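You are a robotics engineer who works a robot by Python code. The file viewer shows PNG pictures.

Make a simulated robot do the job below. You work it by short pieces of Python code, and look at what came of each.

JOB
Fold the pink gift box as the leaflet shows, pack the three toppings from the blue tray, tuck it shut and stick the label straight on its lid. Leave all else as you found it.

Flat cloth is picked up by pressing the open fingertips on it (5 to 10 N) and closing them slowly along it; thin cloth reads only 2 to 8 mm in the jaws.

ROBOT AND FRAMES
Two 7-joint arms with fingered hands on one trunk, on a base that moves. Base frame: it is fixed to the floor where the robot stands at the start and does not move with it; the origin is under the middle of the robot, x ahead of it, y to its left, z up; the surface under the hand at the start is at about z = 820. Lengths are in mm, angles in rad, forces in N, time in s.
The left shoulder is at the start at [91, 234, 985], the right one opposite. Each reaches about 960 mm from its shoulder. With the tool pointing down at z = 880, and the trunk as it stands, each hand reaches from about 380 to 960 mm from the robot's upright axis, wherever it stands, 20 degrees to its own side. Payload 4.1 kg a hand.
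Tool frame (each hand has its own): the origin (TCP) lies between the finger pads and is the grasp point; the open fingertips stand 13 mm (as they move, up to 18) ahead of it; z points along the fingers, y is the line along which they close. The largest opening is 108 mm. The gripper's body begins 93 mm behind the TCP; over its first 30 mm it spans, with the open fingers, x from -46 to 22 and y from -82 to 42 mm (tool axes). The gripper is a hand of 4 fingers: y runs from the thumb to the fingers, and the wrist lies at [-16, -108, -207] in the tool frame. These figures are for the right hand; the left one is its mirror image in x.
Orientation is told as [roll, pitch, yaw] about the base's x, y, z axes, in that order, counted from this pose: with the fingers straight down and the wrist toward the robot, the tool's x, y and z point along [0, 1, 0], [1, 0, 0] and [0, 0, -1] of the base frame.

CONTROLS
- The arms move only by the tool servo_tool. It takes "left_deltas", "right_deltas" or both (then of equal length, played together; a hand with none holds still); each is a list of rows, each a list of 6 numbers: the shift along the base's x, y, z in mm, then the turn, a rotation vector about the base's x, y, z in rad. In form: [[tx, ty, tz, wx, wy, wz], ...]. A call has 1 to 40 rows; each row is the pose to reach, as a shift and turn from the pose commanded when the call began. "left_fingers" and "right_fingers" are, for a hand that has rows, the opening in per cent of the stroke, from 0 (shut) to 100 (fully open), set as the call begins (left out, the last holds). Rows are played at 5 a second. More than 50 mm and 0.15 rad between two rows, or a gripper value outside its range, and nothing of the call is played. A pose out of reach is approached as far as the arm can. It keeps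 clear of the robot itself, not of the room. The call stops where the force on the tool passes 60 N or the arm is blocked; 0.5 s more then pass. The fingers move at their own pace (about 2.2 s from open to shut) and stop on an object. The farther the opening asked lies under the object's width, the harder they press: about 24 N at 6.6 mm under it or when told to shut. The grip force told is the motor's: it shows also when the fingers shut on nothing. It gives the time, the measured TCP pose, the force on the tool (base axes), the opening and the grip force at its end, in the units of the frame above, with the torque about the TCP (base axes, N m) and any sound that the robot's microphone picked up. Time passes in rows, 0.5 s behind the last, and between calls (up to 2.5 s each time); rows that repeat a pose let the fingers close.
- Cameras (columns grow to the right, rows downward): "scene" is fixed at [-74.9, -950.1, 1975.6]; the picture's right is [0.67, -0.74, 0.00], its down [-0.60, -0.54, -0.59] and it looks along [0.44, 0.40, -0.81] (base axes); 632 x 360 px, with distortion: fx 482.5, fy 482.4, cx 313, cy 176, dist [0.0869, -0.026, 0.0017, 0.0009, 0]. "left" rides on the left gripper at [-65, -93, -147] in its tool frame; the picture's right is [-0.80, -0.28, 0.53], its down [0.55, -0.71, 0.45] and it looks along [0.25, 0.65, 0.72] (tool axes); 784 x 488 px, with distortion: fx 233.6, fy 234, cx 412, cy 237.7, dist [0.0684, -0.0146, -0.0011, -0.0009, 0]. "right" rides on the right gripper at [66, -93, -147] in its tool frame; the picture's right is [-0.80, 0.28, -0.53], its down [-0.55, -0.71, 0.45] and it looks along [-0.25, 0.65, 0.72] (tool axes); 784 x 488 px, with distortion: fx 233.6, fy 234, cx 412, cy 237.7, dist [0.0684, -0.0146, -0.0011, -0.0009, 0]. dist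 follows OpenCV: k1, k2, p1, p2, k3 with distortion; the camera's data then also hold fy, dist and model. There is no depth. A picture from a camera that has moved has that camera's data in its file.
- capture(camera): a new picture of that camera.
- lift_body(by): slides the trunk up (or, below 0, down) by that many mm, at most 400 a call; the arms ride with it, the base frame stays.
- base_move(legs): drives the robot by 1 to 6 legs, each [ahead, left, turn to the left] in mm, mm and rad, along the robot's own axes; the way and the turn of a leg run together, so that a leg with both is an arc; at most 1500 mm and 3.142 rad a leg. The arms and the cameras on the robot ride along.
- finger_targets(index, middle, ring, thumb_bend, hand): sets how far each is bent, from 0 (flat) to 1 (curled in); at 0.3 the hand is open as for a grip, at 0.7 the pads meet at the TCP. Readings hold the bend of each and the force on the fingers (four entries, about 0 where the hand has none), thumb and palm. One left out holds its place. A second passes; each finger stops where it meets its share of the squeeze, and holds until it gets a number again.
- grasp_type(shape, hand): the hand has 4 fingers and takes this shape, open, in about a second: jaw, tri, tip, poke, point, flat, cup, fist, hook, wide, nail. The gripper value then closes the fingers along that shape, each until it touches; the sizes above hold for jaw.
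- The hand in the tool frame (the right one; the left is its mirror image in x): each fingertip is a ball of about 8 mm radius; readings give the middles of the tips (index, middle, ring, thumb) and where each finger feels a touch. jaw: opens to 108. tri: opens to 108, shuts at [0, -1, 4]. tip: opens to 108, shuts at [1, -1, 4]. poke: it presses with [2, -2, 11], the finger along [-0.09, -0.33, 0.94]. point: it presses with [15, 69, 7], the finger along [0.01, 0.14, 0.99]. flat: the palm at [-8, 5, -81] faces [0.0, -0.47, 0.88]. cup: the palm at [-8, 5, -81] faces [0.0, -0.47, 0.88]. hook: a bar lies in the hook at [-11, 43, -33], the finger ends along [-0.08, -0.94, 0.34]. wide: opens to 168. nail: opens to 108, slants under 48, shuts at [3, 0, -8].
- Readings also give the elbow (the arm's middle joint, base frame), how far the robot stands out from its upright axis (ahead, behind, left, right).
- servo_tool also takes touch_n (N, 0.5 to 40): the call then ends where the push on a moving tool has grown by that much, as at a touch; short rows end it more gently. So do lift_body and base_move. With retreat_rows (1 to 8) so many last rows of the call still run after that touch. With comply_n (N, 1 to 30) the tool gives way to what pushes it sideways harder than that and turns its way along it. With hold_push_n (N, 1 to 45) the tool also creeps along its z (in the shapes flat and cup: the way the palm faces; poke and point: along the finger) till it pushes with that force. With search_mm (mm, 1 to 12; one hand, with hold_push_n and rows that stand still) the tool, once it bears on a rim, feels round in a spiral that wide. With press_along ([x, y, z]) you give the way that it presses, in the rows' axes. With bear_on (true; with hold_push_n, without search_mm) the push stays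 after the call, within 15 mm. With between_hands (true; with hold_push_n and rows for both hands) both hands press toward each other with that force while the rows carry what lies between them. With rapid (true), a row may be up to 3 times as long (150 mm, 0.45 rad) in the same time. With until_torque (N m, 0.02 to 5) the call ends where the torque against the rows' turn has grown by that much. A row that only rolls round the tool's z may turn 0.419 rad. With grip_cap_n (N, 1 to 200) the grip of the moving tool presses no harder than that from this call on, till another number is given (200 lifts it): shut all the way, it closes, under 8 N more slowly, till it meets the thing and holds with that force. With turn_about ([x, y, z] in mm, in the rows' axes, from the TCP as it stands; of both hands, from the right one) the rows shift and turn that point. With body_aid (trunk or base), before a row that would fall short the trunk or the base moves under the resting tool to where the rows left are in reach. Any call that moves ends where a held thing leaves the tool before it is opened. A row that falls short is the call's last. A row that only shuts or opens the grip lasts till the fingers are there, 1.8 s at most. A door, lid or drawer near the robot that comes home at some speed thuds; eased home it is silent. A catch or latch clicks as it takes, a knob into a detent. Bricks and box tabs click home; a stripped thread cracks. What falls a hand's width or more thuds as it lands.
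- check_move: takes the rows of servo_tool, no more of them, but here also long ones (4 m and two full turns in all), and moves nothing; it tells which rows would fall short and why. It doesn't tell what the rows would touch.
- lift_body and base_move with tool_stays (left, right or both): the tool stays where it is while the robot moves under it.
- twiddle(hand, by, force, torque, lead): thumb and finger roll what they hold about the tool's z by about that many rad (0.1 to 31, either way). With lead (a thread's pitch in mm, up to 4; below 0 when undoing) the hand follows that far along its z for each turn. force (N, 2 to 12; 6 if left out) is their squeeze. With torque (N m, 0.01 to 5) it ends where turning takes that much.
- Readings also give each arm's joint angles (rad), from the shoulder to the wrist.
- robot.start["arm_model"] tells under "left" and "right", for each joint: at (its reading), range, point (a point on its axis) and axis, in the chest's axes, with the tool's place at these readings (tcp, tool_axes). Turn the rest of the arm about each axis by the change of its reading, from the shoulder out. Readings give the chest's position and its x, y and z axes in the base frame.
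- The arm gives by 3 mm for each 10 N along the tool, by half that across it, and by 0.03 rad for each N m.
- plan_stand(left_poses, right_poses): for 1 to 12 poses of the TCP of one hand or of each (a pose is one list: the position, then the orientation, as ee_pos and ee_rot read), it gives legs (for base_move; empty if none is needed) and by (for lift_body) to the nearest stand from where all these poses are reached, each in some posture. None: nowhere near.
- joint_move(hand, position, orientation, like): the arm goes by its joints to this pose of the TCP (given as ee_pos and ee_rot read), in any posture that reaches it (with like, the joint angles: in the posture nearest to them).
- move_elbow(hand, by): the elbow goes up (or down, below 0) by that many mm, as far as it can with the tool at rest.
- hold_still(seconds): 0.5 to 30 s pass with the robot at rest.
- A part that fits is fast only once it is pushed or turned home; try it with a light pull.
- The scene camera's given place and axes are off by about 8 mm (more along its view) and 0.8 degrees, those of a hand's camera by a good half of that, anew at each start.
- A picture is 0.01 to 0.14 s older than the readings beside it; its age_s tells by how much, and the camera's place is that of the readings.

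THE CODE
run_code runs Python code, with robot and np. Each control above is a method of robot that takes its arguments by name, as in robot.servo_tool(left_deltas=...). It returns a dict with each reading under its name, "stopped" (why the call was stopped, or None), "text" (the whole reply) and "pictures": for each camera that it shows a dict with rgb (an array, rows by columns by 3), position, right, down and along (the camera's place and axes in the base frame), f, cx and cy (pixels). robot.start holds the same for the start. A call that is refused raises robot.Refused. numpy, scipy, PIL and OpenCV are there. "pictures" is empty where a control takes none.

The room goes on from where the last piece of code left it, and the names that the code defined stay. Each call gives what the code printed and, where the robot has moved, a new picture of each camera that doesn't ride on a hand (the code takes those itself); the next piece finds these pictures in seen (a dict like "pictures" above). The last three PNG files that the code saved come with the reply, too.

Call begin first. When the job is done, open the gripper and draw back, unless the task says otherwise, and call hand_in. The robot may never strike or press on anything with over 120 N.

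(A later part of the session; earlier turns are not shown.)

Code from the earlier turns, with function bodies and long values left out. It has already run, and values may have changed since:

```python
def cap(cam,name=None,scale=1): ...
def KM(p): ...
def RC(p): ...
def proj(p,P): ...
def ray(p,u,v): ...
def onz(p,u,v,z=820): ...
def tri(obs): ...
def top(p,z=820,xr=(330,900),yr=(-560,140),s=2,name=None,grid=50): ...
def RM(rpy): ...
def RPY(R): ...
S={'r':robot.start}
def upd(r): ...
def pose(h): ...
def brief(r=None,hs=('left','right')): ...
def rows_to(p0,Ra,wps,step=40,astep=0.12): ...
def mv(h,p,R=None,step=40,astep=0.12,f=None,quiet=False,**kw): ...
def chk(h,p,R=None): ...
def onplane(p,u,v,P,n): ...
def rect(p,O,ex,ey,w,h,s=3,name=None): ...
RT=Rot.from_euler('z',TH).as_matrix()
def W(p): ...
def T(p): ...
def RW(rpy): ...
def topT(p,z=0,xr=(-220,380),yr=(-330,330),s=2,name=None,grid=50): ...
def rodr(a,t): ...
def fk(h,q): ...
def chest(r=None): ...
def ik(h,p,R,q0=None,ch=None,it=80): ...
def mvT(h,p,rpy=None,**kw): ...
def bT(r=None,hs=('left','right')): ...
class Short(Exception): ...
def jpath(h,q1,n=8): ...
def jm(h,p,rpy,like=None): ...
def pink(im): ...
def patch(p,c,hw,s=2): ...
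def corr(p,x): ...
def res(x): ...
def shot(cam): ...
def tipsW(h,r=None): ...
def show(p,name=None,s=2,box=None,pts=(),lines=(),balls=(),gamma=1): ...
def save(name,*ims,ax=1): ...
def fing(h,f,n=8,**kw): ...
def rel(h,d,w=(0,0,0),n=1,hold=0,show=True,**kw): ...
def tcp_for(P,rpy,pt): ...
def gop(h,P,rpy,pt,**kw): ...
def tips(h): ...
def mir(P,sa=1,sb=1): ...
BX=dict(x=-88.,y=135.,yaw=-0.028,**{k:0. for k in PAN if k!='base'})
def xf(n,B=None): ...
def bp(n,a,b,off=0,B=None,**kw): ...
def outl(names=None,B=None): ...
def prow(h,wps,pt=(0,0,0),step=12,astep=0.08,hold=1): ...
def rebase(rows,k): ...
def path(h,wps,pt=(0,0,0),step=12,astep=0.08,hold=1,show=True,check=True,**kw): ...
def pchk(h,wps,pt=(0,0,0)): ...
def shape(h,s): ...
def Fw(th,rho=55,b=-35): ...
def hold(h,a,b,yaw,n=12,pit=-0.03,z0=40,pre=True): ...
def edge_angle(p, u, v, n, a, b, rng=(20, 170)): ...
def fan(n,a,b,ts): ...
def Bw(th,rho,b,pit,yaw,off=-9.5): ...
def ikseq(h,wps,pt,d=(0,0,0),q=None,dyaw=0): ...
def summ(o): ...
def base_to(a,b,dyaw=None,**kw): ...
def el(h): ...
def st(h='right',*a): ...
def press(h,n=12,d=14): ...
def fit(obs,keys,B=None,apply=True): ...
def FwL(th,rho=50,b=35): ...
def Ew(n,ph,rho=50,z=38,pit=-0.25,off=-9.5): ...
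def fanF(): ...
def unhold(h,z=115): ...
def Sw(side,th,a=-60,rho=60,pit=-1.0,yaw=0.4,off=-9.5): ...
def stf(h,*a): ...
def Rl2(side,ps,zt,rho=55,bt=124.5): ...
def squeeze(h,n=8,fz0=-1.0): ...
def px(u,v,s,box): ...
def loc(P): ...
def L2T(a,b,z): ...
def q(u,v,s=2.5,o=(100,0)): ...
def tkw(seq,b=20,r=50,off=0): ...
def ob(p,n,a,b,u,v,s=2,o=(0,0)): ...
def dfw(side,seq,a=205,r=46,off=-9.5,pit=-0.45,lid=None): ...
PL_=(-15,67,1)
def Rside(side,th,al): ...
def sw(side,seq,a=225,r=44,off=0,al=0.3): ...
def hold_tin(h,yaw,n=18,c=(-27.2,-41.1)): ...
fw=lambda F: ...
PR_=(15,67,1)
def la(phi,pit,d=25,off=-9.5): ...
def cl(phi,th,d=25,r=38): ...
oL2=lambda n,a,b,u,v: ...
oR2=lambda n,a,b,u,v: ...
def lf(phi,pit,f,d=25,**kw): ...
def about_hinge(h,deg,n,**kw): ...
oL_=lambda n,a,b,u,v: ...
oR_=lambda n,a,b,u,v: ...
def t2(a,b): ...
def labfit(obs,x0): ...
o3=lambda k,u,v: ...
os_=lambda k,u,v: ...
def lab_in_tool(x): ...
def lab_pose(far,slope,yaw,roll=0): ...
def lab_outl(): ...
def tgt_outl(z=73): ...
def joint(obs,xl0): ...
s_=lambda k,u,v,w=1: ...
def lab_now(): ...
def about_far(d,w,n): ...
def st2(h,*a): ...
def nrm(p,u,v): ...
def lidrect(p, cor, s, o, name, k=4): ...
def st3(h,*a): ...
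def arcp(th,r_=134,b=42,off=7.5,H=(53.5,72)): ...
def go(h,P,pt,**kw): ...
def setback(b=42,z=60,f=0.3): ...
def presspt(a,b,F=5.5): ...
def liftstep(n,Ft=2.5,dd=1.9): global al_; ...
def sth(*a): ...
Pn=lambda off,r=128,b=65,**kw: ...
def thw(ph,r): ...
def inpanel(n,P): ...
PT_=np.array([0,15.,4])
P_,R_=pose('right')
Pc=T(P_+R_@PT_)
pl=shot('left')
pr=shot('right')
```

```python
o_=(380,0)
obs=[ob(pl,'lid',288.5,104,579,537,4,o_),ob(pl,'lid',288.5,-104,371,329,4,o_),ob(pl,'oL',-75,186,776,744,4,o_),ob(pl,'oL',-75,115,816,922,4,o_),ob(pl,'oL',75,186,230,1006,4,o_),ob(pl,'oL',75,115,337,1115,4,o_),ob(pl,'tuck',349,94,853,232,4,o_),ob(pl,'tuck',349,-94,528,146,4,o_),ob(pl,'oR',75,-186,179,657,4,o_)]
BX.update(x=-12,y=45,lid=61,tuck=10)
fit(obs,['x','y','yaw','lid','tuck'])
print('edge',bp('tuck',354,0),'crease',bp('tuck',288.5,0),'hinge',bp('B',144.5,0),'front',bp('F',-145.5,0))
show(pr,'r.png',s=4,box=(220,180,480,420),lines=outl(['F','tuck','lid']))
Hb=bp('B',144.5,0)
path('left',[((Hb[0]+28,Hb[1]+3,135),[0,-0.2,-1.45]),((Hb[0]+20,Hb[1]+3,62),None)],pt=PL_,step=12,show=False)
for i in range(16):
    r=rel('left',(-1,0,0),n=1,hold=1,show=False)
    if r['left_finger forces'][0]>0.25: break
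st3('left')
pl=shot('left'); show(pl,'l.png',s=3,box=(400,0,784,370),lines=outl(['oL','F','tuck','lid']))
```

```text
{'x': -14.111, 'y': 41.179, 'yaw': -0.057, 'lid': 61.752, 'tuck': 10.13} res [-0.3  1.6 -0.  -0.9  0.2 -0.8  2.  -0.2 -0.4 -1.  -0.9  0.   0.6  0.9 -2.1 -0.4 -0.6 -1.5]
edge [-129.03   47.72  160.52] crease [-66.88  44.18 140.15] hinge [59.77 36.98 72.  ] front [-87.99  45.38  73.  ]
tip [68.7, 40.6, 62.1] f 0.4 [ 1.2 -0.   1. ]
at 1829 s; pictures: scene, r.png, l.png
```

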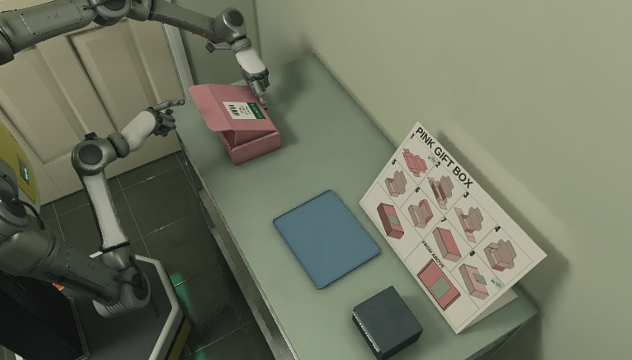

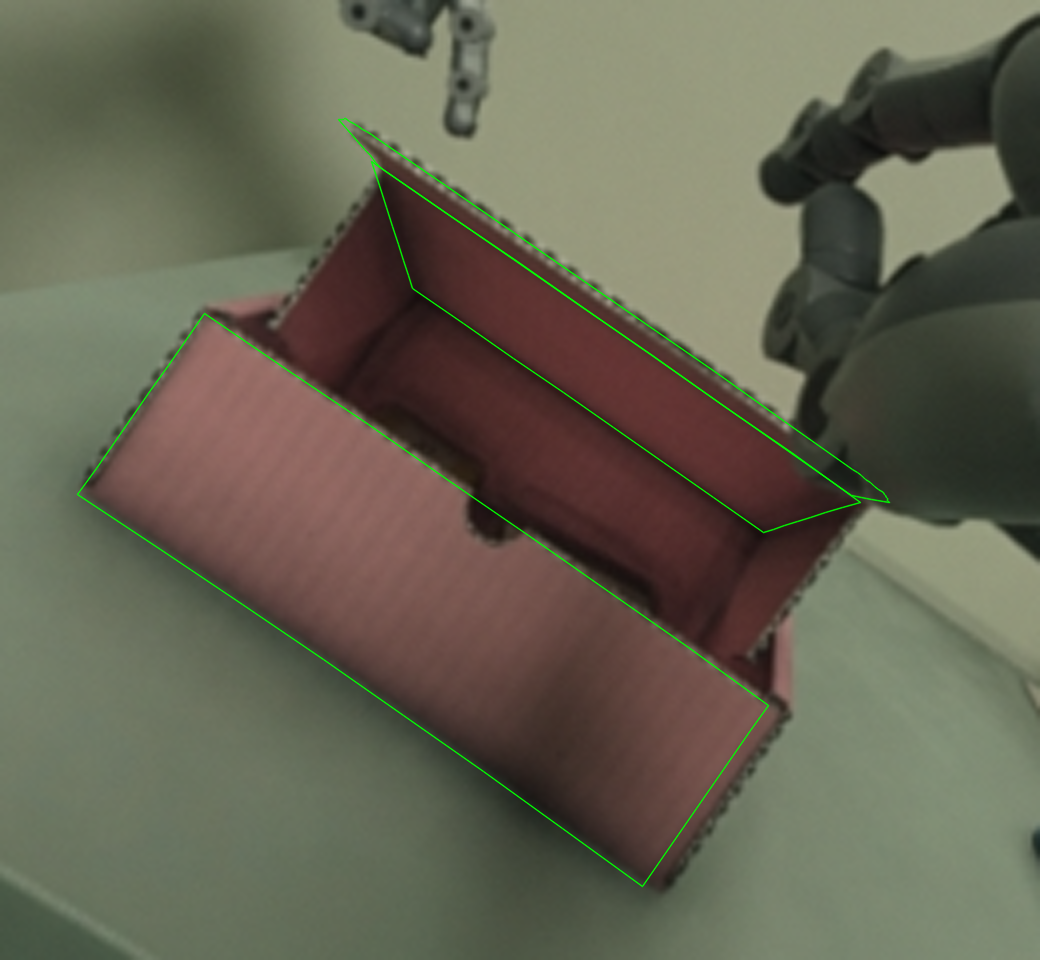

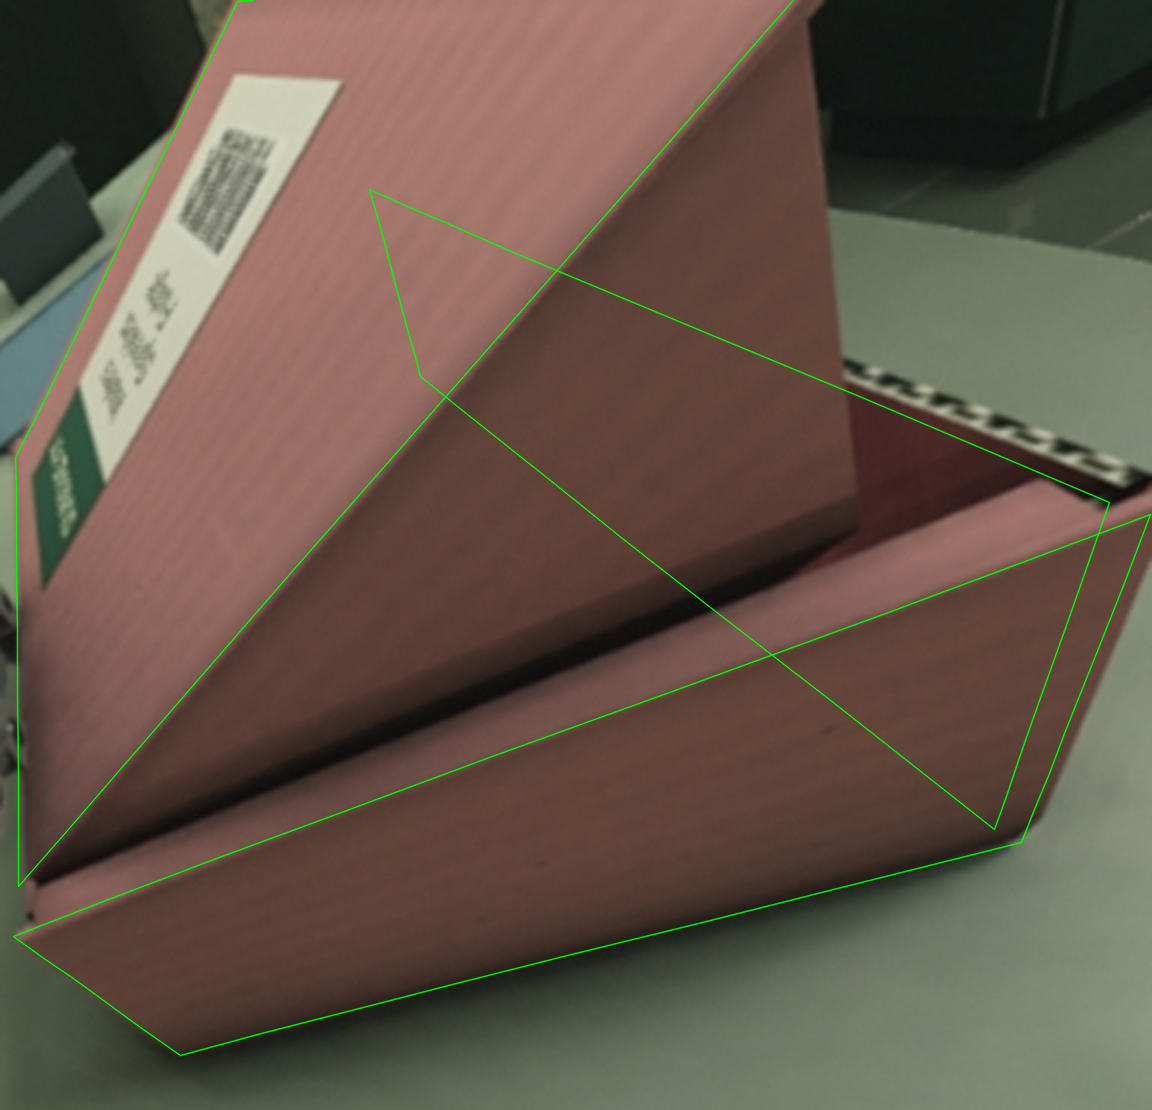

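```python
def tk(th,ph,r=45,b=3,off=-9.5,dx=0): return bp('tuck',288.5+r,b,off,tuck=ph,lid=90-th,x=BX['x']+dx)
def stk(*a):
    r=S['r'];print(*a,'tip',tips('right')[0].round(1).tolist(),r['right_finger forces'],(np.array(r['right_contact_force'])@RT).round(1),'L',tips('left')[0].round(1).tolist(),r['left_finger forces'][0],r['stopped'] or '')
path('right',[(tk(28,10)+[0,0,35],[0,-0.35,0.25]),(tk(28,10)+[0,0,4],None)],pt=PR_,step=10,show=False)
for th,ph,p_ in [(24,11,-.35),(18,13,-.35),(12,17,-.35),(7,22,-.38),(3.5,28,-.42),(2.5,37,-.47),(2.5,46,-.52),(3,54,-.57),(4,62,-.62)]:
    try: path('right',[(tk(th,ph),[0,p_,0.25])],pt=PR_,step=3.5,astep=0.03,hold=1,show=False)
    except Short as e: print('Short',e)
    stk(th,ph)
    if S['r']['right_finger forces'][0]>7: break
pl=shot('left'); show(pl,'l.png',s=3,box=(400,0,784,370))
pr=shot('right'); show(pr,'r.png',s=2)
```

```text
24 11 tip [-109.8, 48.0, 150.0] [0.2, 0.1, 0.1, 0.0, 0.0, 0.0] [ 0.3 -0.   0.3] L [68.6, 40.3, 61.9] 0.1 
18 13 tip [-120.8, 51.6, 131.9] [0.1, 0.0, 0.1, 0.0, 0.1, 0.0] [0.2 1.2 0.3] L [68.6, 40.3, 61.9] 0.0 
12 17 tip [-125.3, 49.4, 107.0] [0.4, 0.0, 0.1, 0.0, 0.0, 0.1] [-1.2 -0.4  0.3] L [68.7, 40.2, 61.8] 0.0 
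7 22 tip [-129.7, 51.3, 89.3] [0.4, 0.1, 0.0, 0.0, 0.1, 0.0] [ 0.9 -0.2  0.8] L [68.6, 40.3, 61.8] 0.0 
3.5 28 tip [-129.8, 51.1, 72.1] [0.6, 0.1, 0.0, 0.1, 0.0, 0.0] [-0.  -0.5  1. ] L [68.5, 40.2, 61.9] 0.2 
2.5 37 tip [-126.2, 49.9, 65.0] [1.8, 0.0, 0.0, 0.0, 0.0, 0.1] [-0.8  0.2  1.8] L [68.5, 40.2, 62.0] 0.3 
2.5 46 tip [-121.7, 52.4, 55.7] [4.0, 0.0, 0.1, 0.0, 0.0, 0.0] [-2.4  0.4  4.3] L [68.4, 39.3, 61.5] 0.2 
3 54 tip [-119.4, 51.5, 51.9] [3.9, 0.0, 0.1, 0.0, 0.2, 0.0] [-1.7  0.7  4. ] L [68.4, 39.9, 62.1] 0.3 
4 62 tip [-117.4, 50.6, 47.9] [4.0, 0.1, 0.0, 0.0, 0.1, 0.1] [-3.1  1.3  3.2] L [67.3, 39.6, 62.1] 0.4
at 1845 s; pictures: scene, l.png, r.png
```

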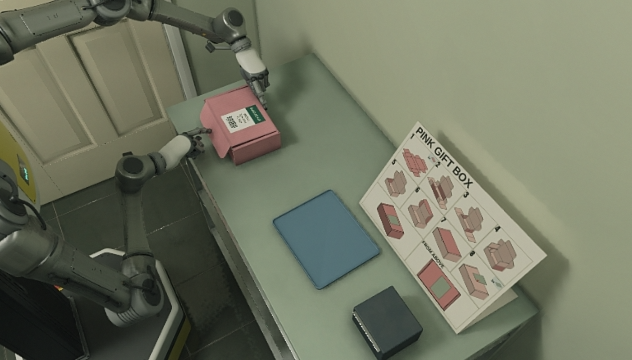

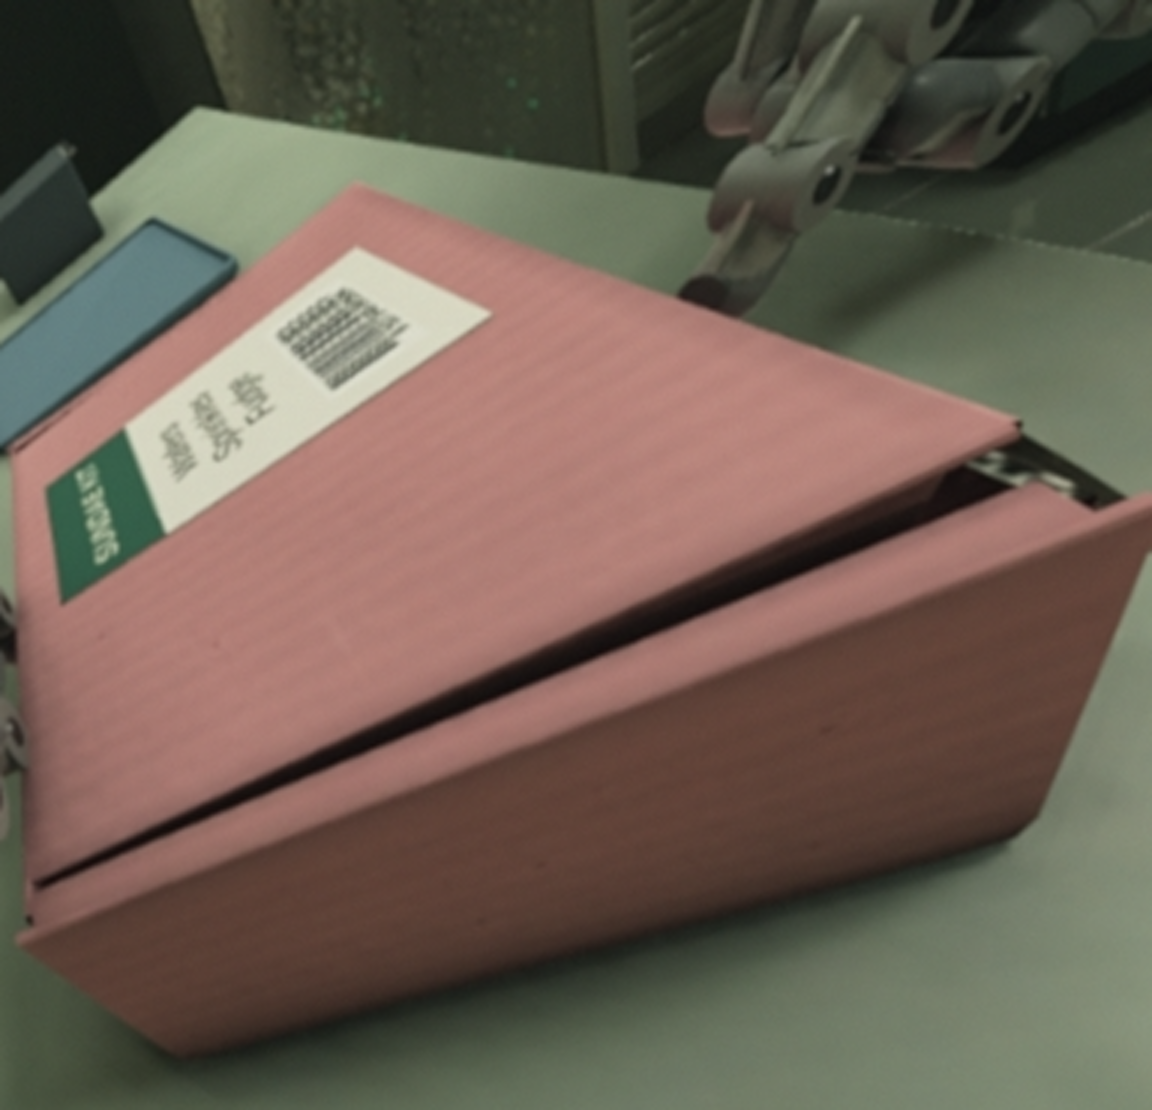

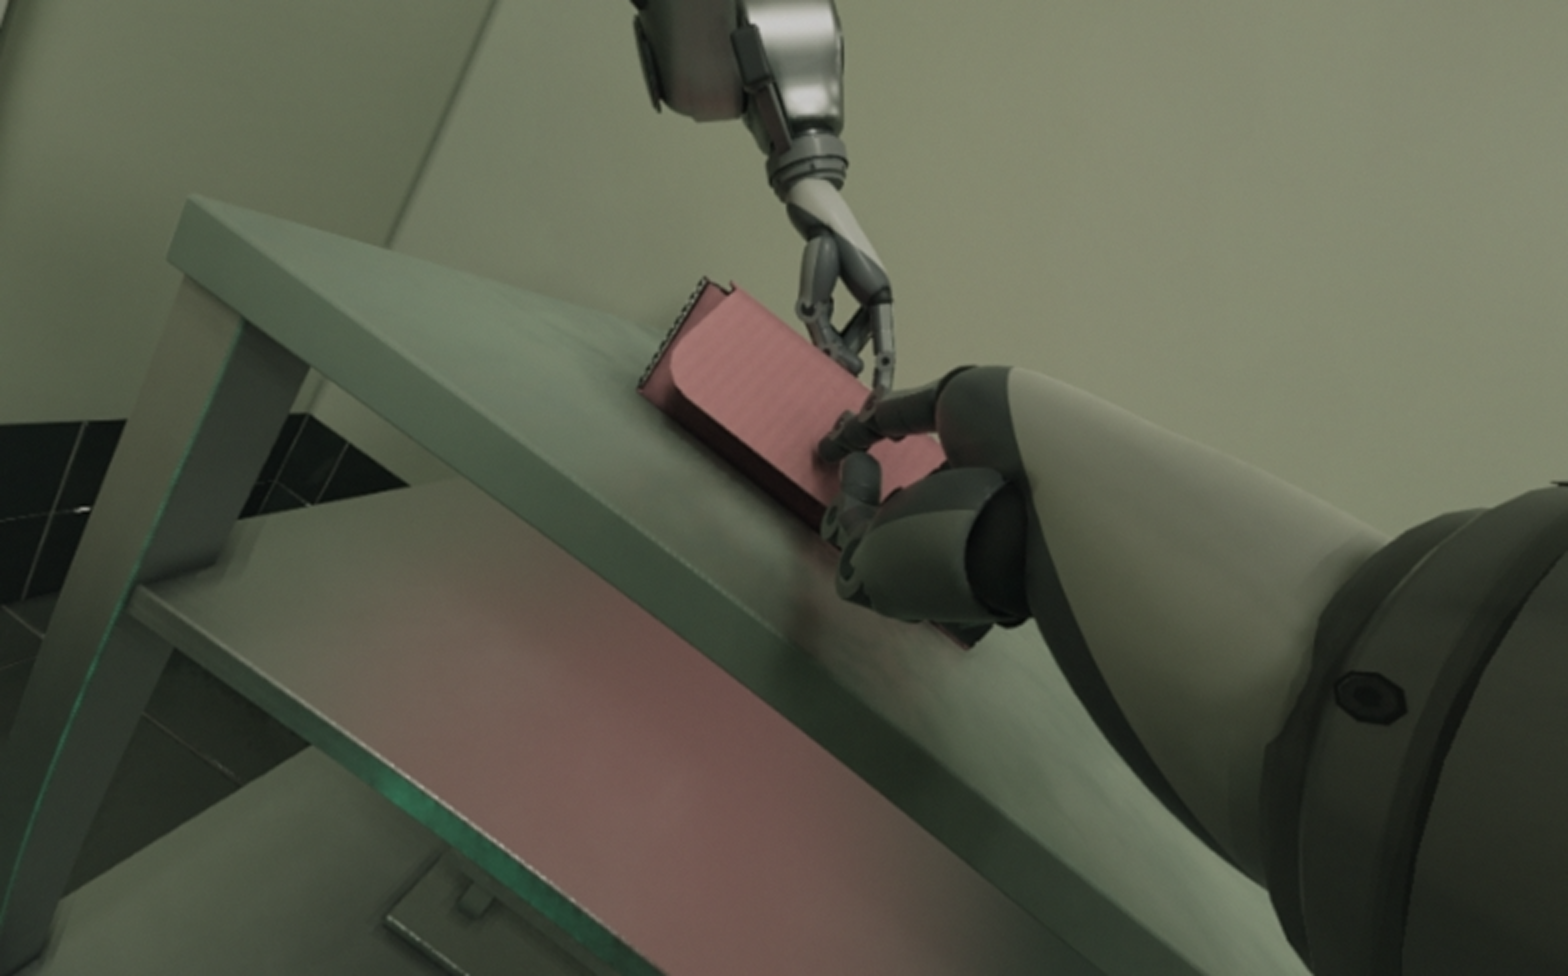

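```python
for th,ph,p_ in [(6,69,-.65),(9,74,-.65),(13,78,-.65),(17,81,-.65),(21,84,-.65),(26,87,-.65),(31,90,-.65)]:
    try: path('right',[(tk(th,ph),[0,p_,0.25])],pt=PR_,step=3,astep=0.03,hold=1,show=False)
    except Short as e: print('Short',e)
    stk(th,ph)
    if S['r']['right_finger forces'][0]>8: break
pl=shot('left'); show(pl,'l.png',s=3,box=(400,0,784,370))
pr=shot('right'); show(pr,'r.png',s=4,box=(260,110,520,390))
```

```text
6 69 tip [-112.3, 45.8, 48.8] [4.2, 0.1, 0.0, 0.0, 0.1, 0.0] [-4.7  0.9  1. ] L [69.7, 39.4, 62.4] 2.1 
9 74 tip [-106.7, 51.5, 60.7] [3.3, 0.1, 0.1, 0.0, 0.0, 0.1] [-3.  -0.4  1.7] L [70.4, 39.7, 63.2] 3.2 
13 78 tip [-108.7, 50.2, 68.8] [1.0, 0.0, 0.2, 0.0, 0.0, 0.0] [-1.3  1.2  0.8] L [69.9, 39.8, 62.9] 2.3 
17 81 tip [-105.5, 48.5, 79.0] [1.2, 0.1, 0.1, 0.0, 0.0, 0.1] [-0.9  0.2  0.3] L [68.6, 41.6, 60.2] 1.8 
21 84 tip [-101.3, 47.4, 88.3] [0.6, 0.0, 0.0, 0.0, 0.0, 0.1] [-0.3  0.1  0.4] L [68.1, 40.4, 60.9] 0.7 
26 87 tip [-101.9, 47.9, 102.6] [0.2, 0.0, 0.1, 0.0, 0.0, 0.0] [-0.2  0.3 -0.8] L [67.5, 40.9, 61.0] 0.5 
31 90 tip [-95.1, 49.0, 113.6] [0.3, 0.0, 0.1, 0.0, 0.0, 0.1] [0.6 1.  0.6] L [68.1, 39.6, 62.3] 0.1
at 1855 s; pictures: scene, l.png, r.png
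```

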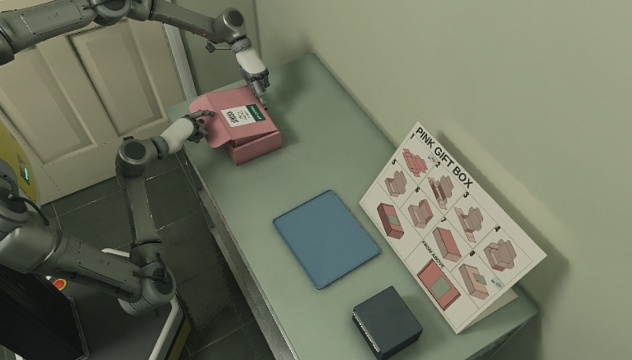

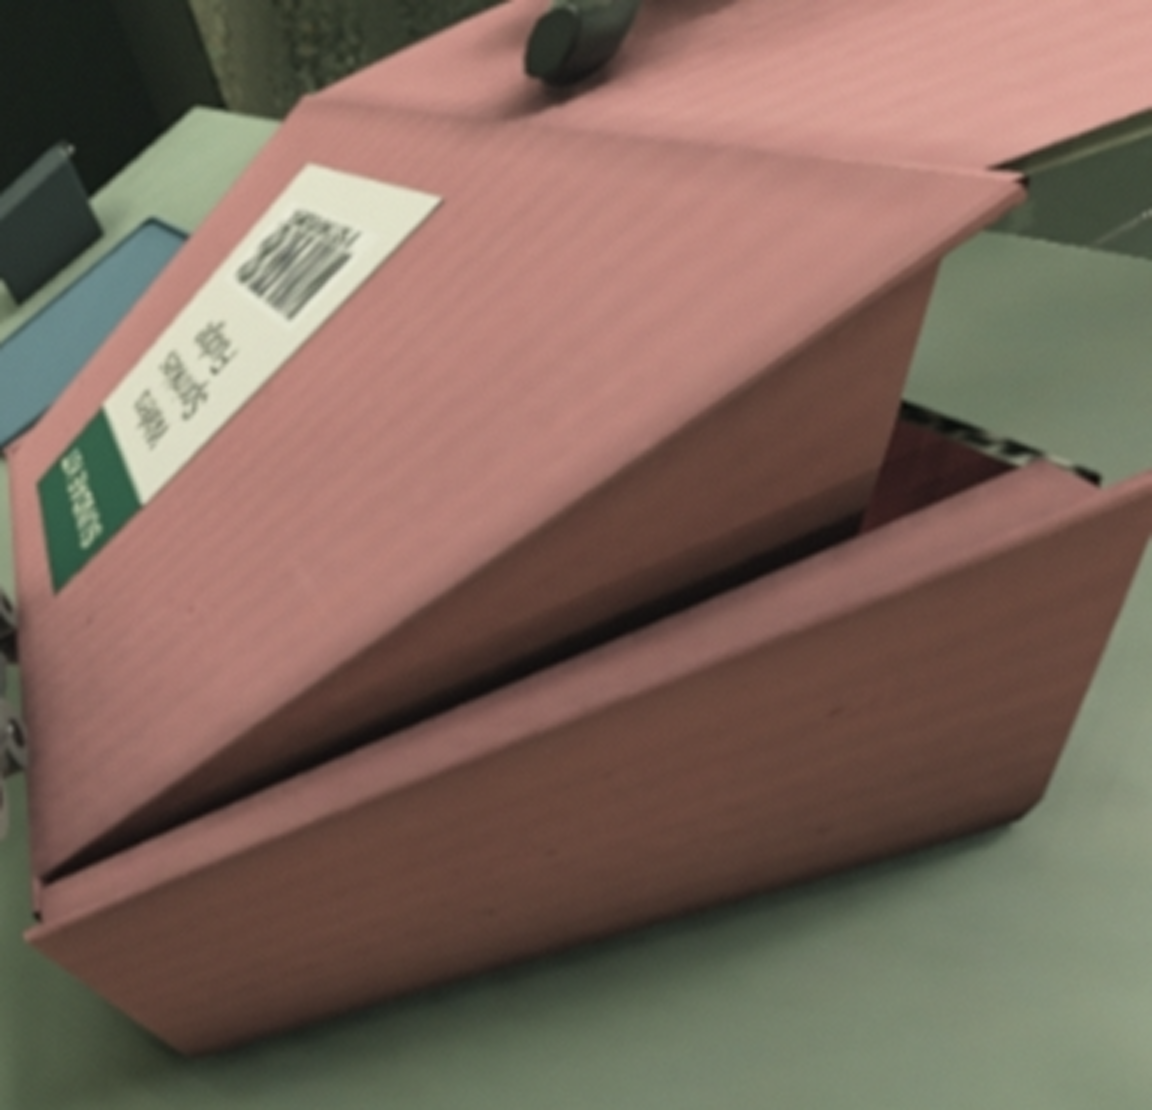

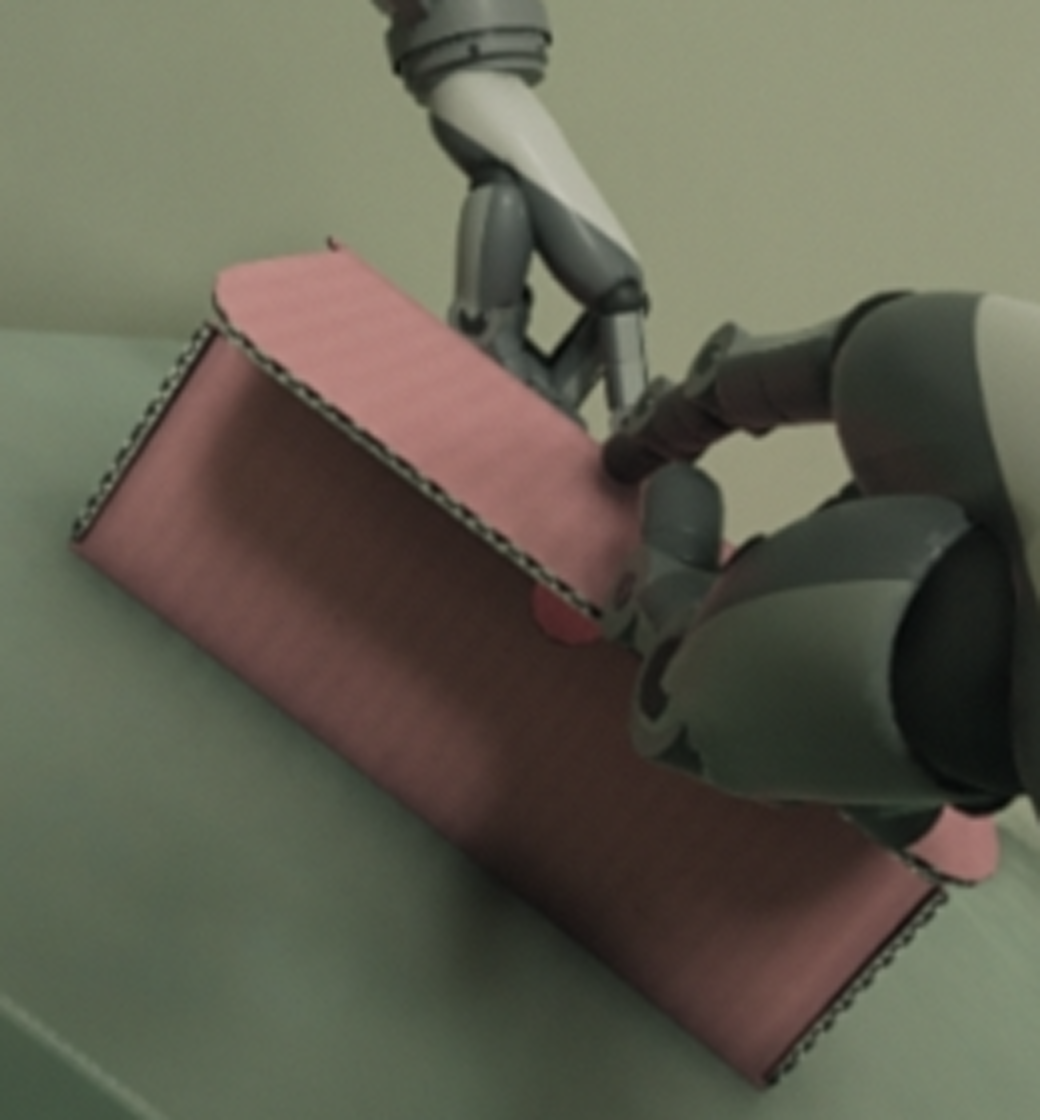

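```python
r=rel('right',(-10,0,40),n=6,hold=0,show=False)
path('right',[((-190,45,205),[0,-0.7,0.1])],pt=PR_,step=14,show=False)
shape('right','jaw'); upd(robot.hold_still(seconds=1.0)); TH=np.array(S['r']['right_fingertips'][3]); print(TH, tips('right'))
pl=shot('left'); pr=shot('right')
show(pl,'l.png',s=3,box=(400,0,784,370),lines=outl(['oL']))
show(pr,'r.png',s=4,box=(220,180,480,420))
```

```text
[ -6.9 -60.    1.6] [[-194.34   38.41  195.08]
 [-188.81   19.66  196.41]
 [-190.89    2.45  201.69]
 [-283.67   14.32  121.57]]
at 1861 s; pictures: scene, l.png, r.png
```

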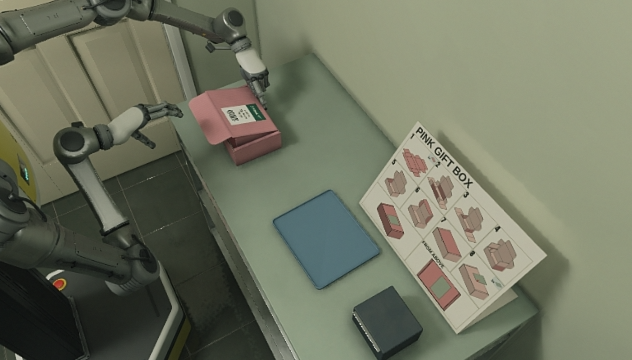

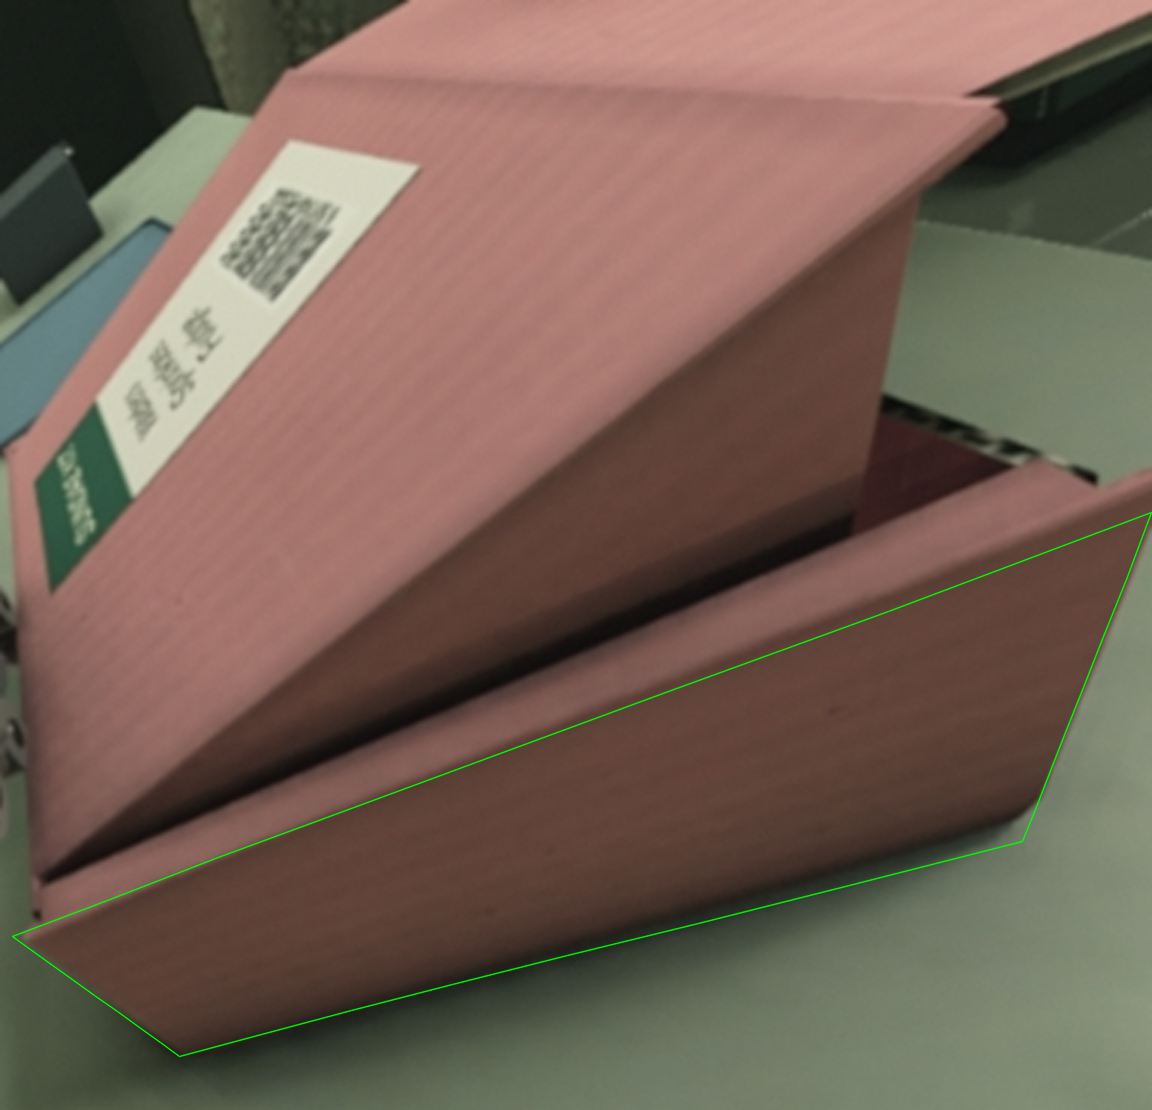

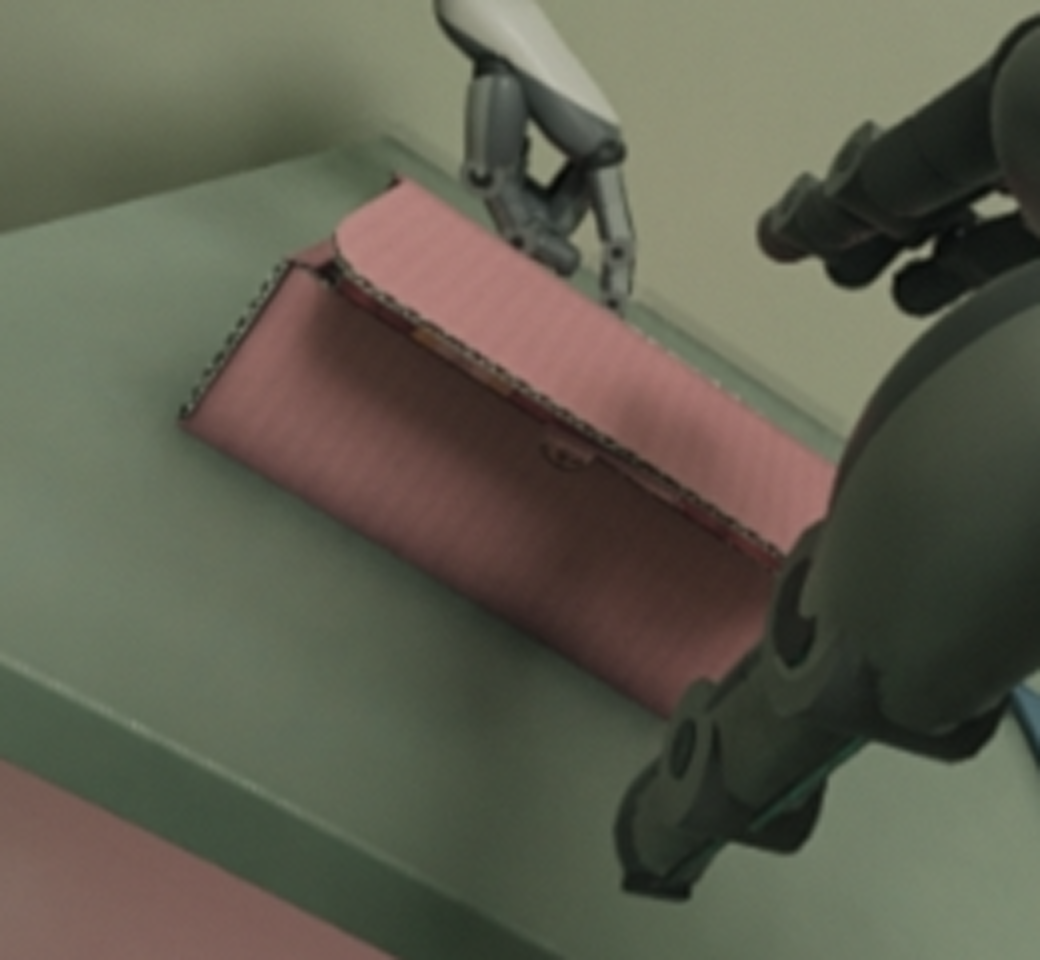

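```python
def stt(*a):
    r=S['r'];print(*a,'th',tips('right')[3].round(1).tolist(),r['right_finger forces'],(np.array(r['right_contact_force'])@RT).round(1),'L',tips('left')[0].round(1).tolist(),r['left_finger forces'][0],r['stopped'] or '')
def mv(P,p_=-0.6,step=3,hold=1):
    flex=np.array(S['r']['right_fingertips'][3])
    try: path('right',[(P,[0,p_,0.0])],pt=0.5*(flex+TH),step=step,astep=0.04,hold=hold,show=False)
    except Short as e: print('Short',e)
path('right',[((-170,48,165),[0,-0.6,0]),(tk(16,30,r=44)+[0,0,25],None),(tk(16,30,r=44)+[0,0,6],None)],pt=TH,step=12,show=False)
for th,ph in [(12,30),(7,32),(3.5,36),(2.5,45),(3.5,55),(5.5,66),(7.5,74),(9.5,80),(12,85)]:
    P_=tk(th,ph,r=42,off=-10,dx=1.5 if ph>60 else 0); mv(P_); stt(th,ph,P_.round(1))
    if S['r']['right_finger forces'][4]>9: break
pl=shot('left'); show(pl,'l.png',s=3,box=(400,0,784,370))
pr=shot('right'); show(pr,'r.png',s=2)
```

```text
12 30 [-123.7   50.4   98.5] th [-124.3, 51.1, 100.1] [0.0, 0.1, 0.0, 0.0, 0.1, 0.0] [-0.2 -0.5 -0.1] L [68.7, 41.7, 60.7] 0.1 
7 32 [-125.    50.5   80.9] th [-125.9, 50.7, 79.6] [0.0, 0.0, 0.0, 0.1, 0.7, 0.1] [ 0.3 -0.   0.2] L [68.7, 41.6, 60.7] 0.1 
3.5 36 [-124.3   50.5   66.7] th [-120.4, 51.9, 67.3] [0.0, 0.1, 0.0, 0.0, 0.5, 0.0] [ 0.2 -0.5  0. ] L [68.7, 41.8, 60.7] 0.2 
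2.5 45 [-121.4   50.3   57.3] th [-120.1, 49.6, 60.4] [0.0, 0.1, 0.1, 0.1, 2.3, 0.0] [-1.   0.8  2.4] L [68.6, 41.6, 60.8] 0.1 
3.5 55 [-117.5   50.1   54.1] th [-116.7, 49.6, 56.1] [0.0, 0.1, 0.1, 0.0, 5.1, 0.0] [-1.8 -0.3  5.3] L [68.5, 41.6, 60.9] 0.3 
5.5 66 [-111.    49.8   54.2] th [-115.0, 49.6, 55.0] [0.0, 0.0, 0.1, 0.1, 7.6, 0.0] [-4.8  0.2  5.7] L [68.0, 40.5, 61.9] 1.2 
7.5 74 [-107.    49.6   56.3] th [-108.9, 49.1, 53.8] [0.0, 0.0, 0.0, 0.0, 6.7, 0.0] [-6.1  0.4  2.9] L [70.2, 39.9, 64.3] 3.3 
9.5 80 [-103.8   49.4   59.5] th [-102.8, 48.9, 57.6] [0.0, 0.1, 0.1, 0.0, 4.3, 0.0] [-4.3  0.7  0.3] L [72.7, 40.5, 63.1] 4.6 
12 85 [-101.    49.2   64.7] th [-101.7, 49.6, 64.4] [0.0, 0.0, 0.0, 0.1, 4.2, 0.0] [-4.6 -0.2 -0.7] L [72.3, 41.3, 62.6] 4.8
at 1877 s; pictures: scene, l.png, r.png
```

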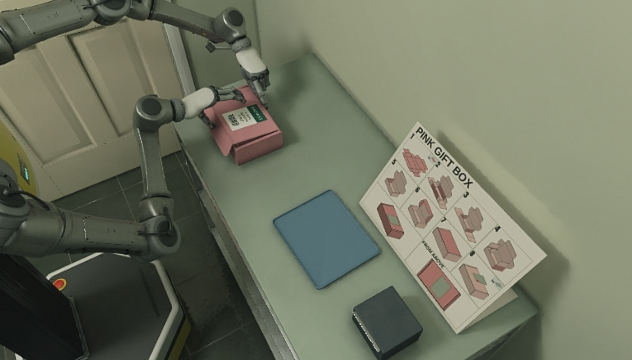

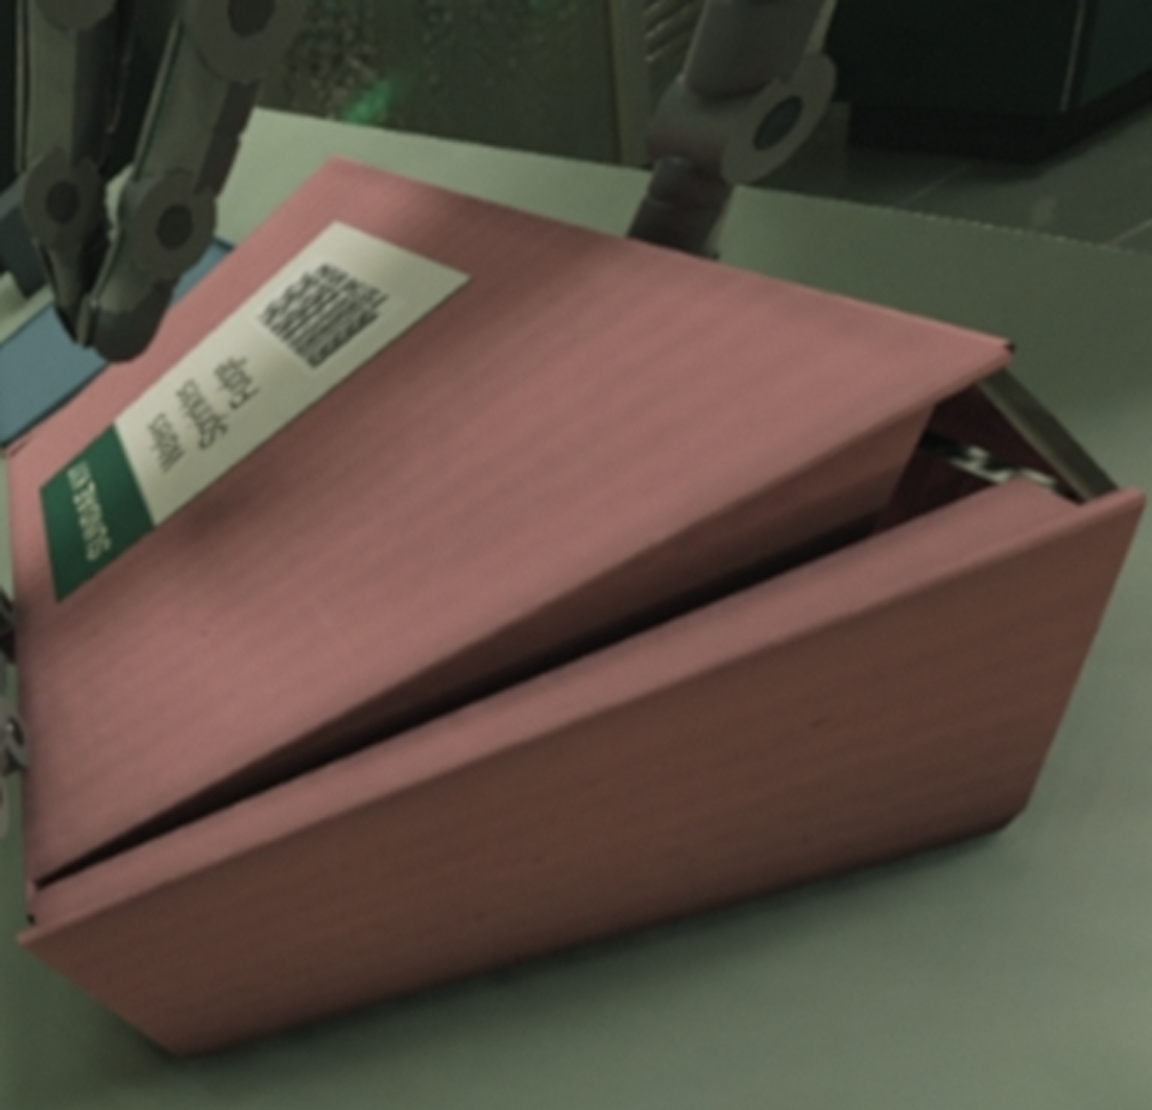

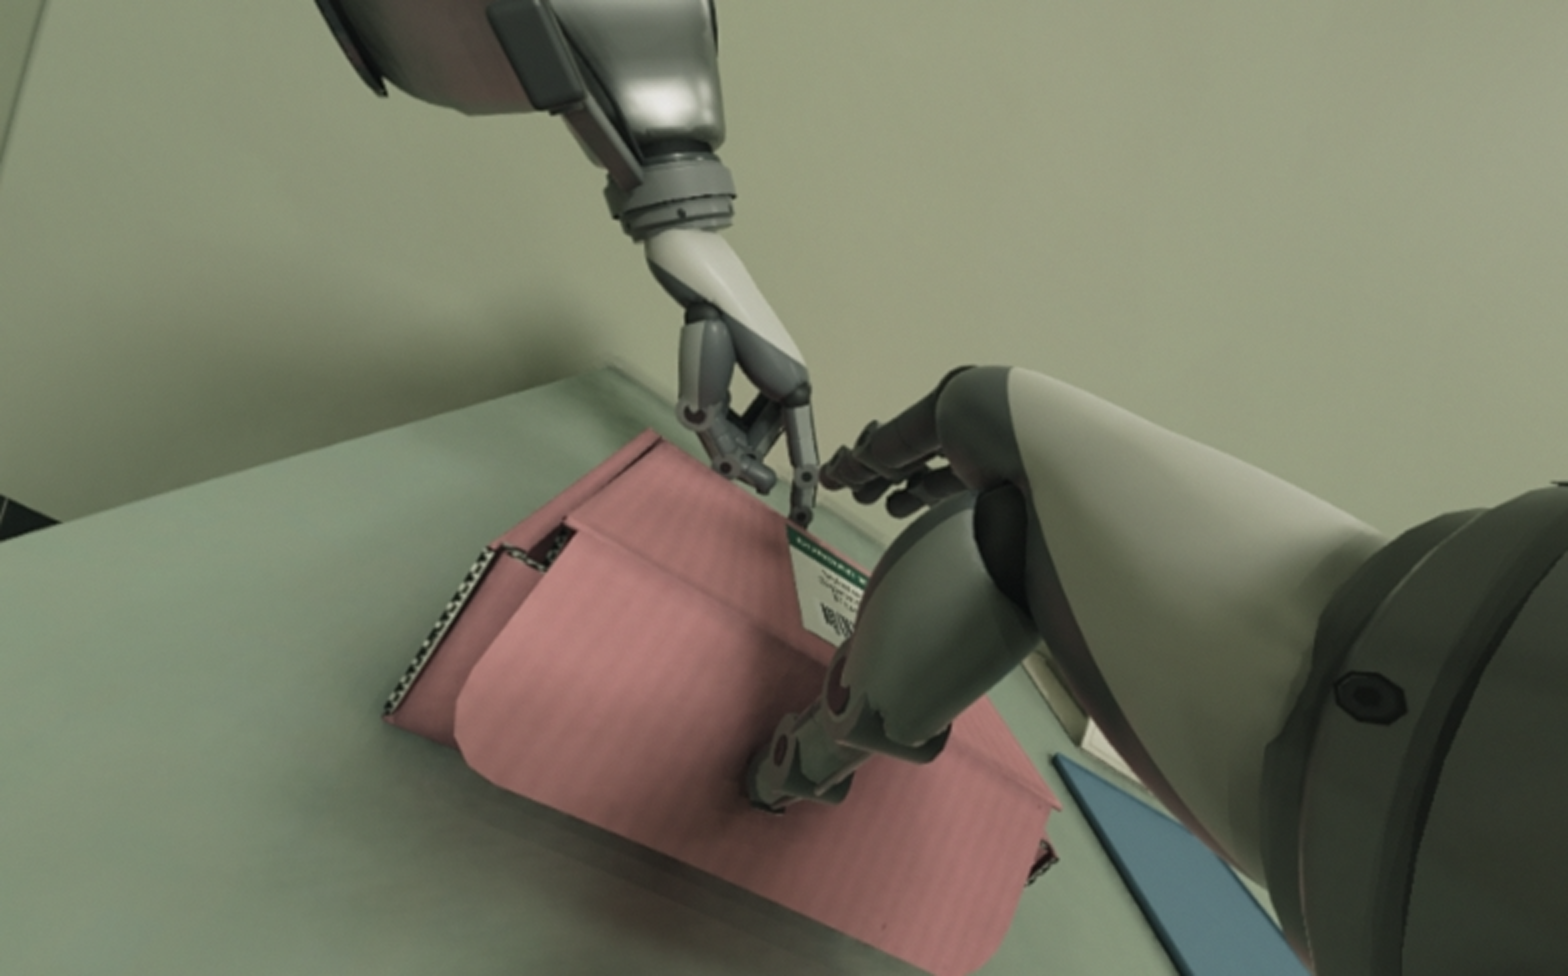

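```python
X0=BX['x']
obs=[ob(pl,'lid',288.5,104,1008,350,3,(400,0)),ob(pl,'lid',288.5,-104,334,160,3,(400,0)),ob(pl,'oL',-75,186,1138,497,3,(400,0)),ob(pl,'oL',75,186,22,935,3,(400,0)),ob(pl,'oL',75,115,183,1052,3,(400,0)),ob(pl,'oL',-75,115,1020,815,3,(400,0)),
 ob(pr,'lid',288.5,104,566,521,2),ob(pr,'lid',288.5,-104,1060,806,2),ob(pr,'tuck',354,82,490,783,2),ob(pr,'tuck',338,100,457,708,2),ob(pr,'oL',-75,186,491,548,2),ob(pr,'oL',-75,115,387,712,2)]
BX.update(lid=82,tuck=75)
fit(obs,['x','y','yaw','lid','tuck'])
print('thumb in tuck',inpanel('tuck',tips('right')[3])-[288.5,0,0],S['r'].get('right_touch'),S['r']['right_fingertips'][3])
show(pr,'r.png',s=2,lines=outl(['F','tuck','lid']),balls=[W(tips('right')[3])])
```

```text
{'x': -11.064, 'y': 37.529, 'yaw': -0.013, 'lid': 83.197, 'tuck': 69.431} res [-6.3  0.3 -1.3 -0.2 -1.6 -6.7  2.2 -2.6  2.9 -1.3 -3.1 -2.5 -2.4  0.3 -4.4 -1.  -7.8 -2.7 -3.2 -9.  -3.6  3.1 -6.6  6.6]
thumb in tuck [31.89 10.9  -8.06] [None, None, None, [-8.8, -59.2, 6.7]] [-7.5, -62.0, 1.1]
at 1877 s; pictures: r.png
```

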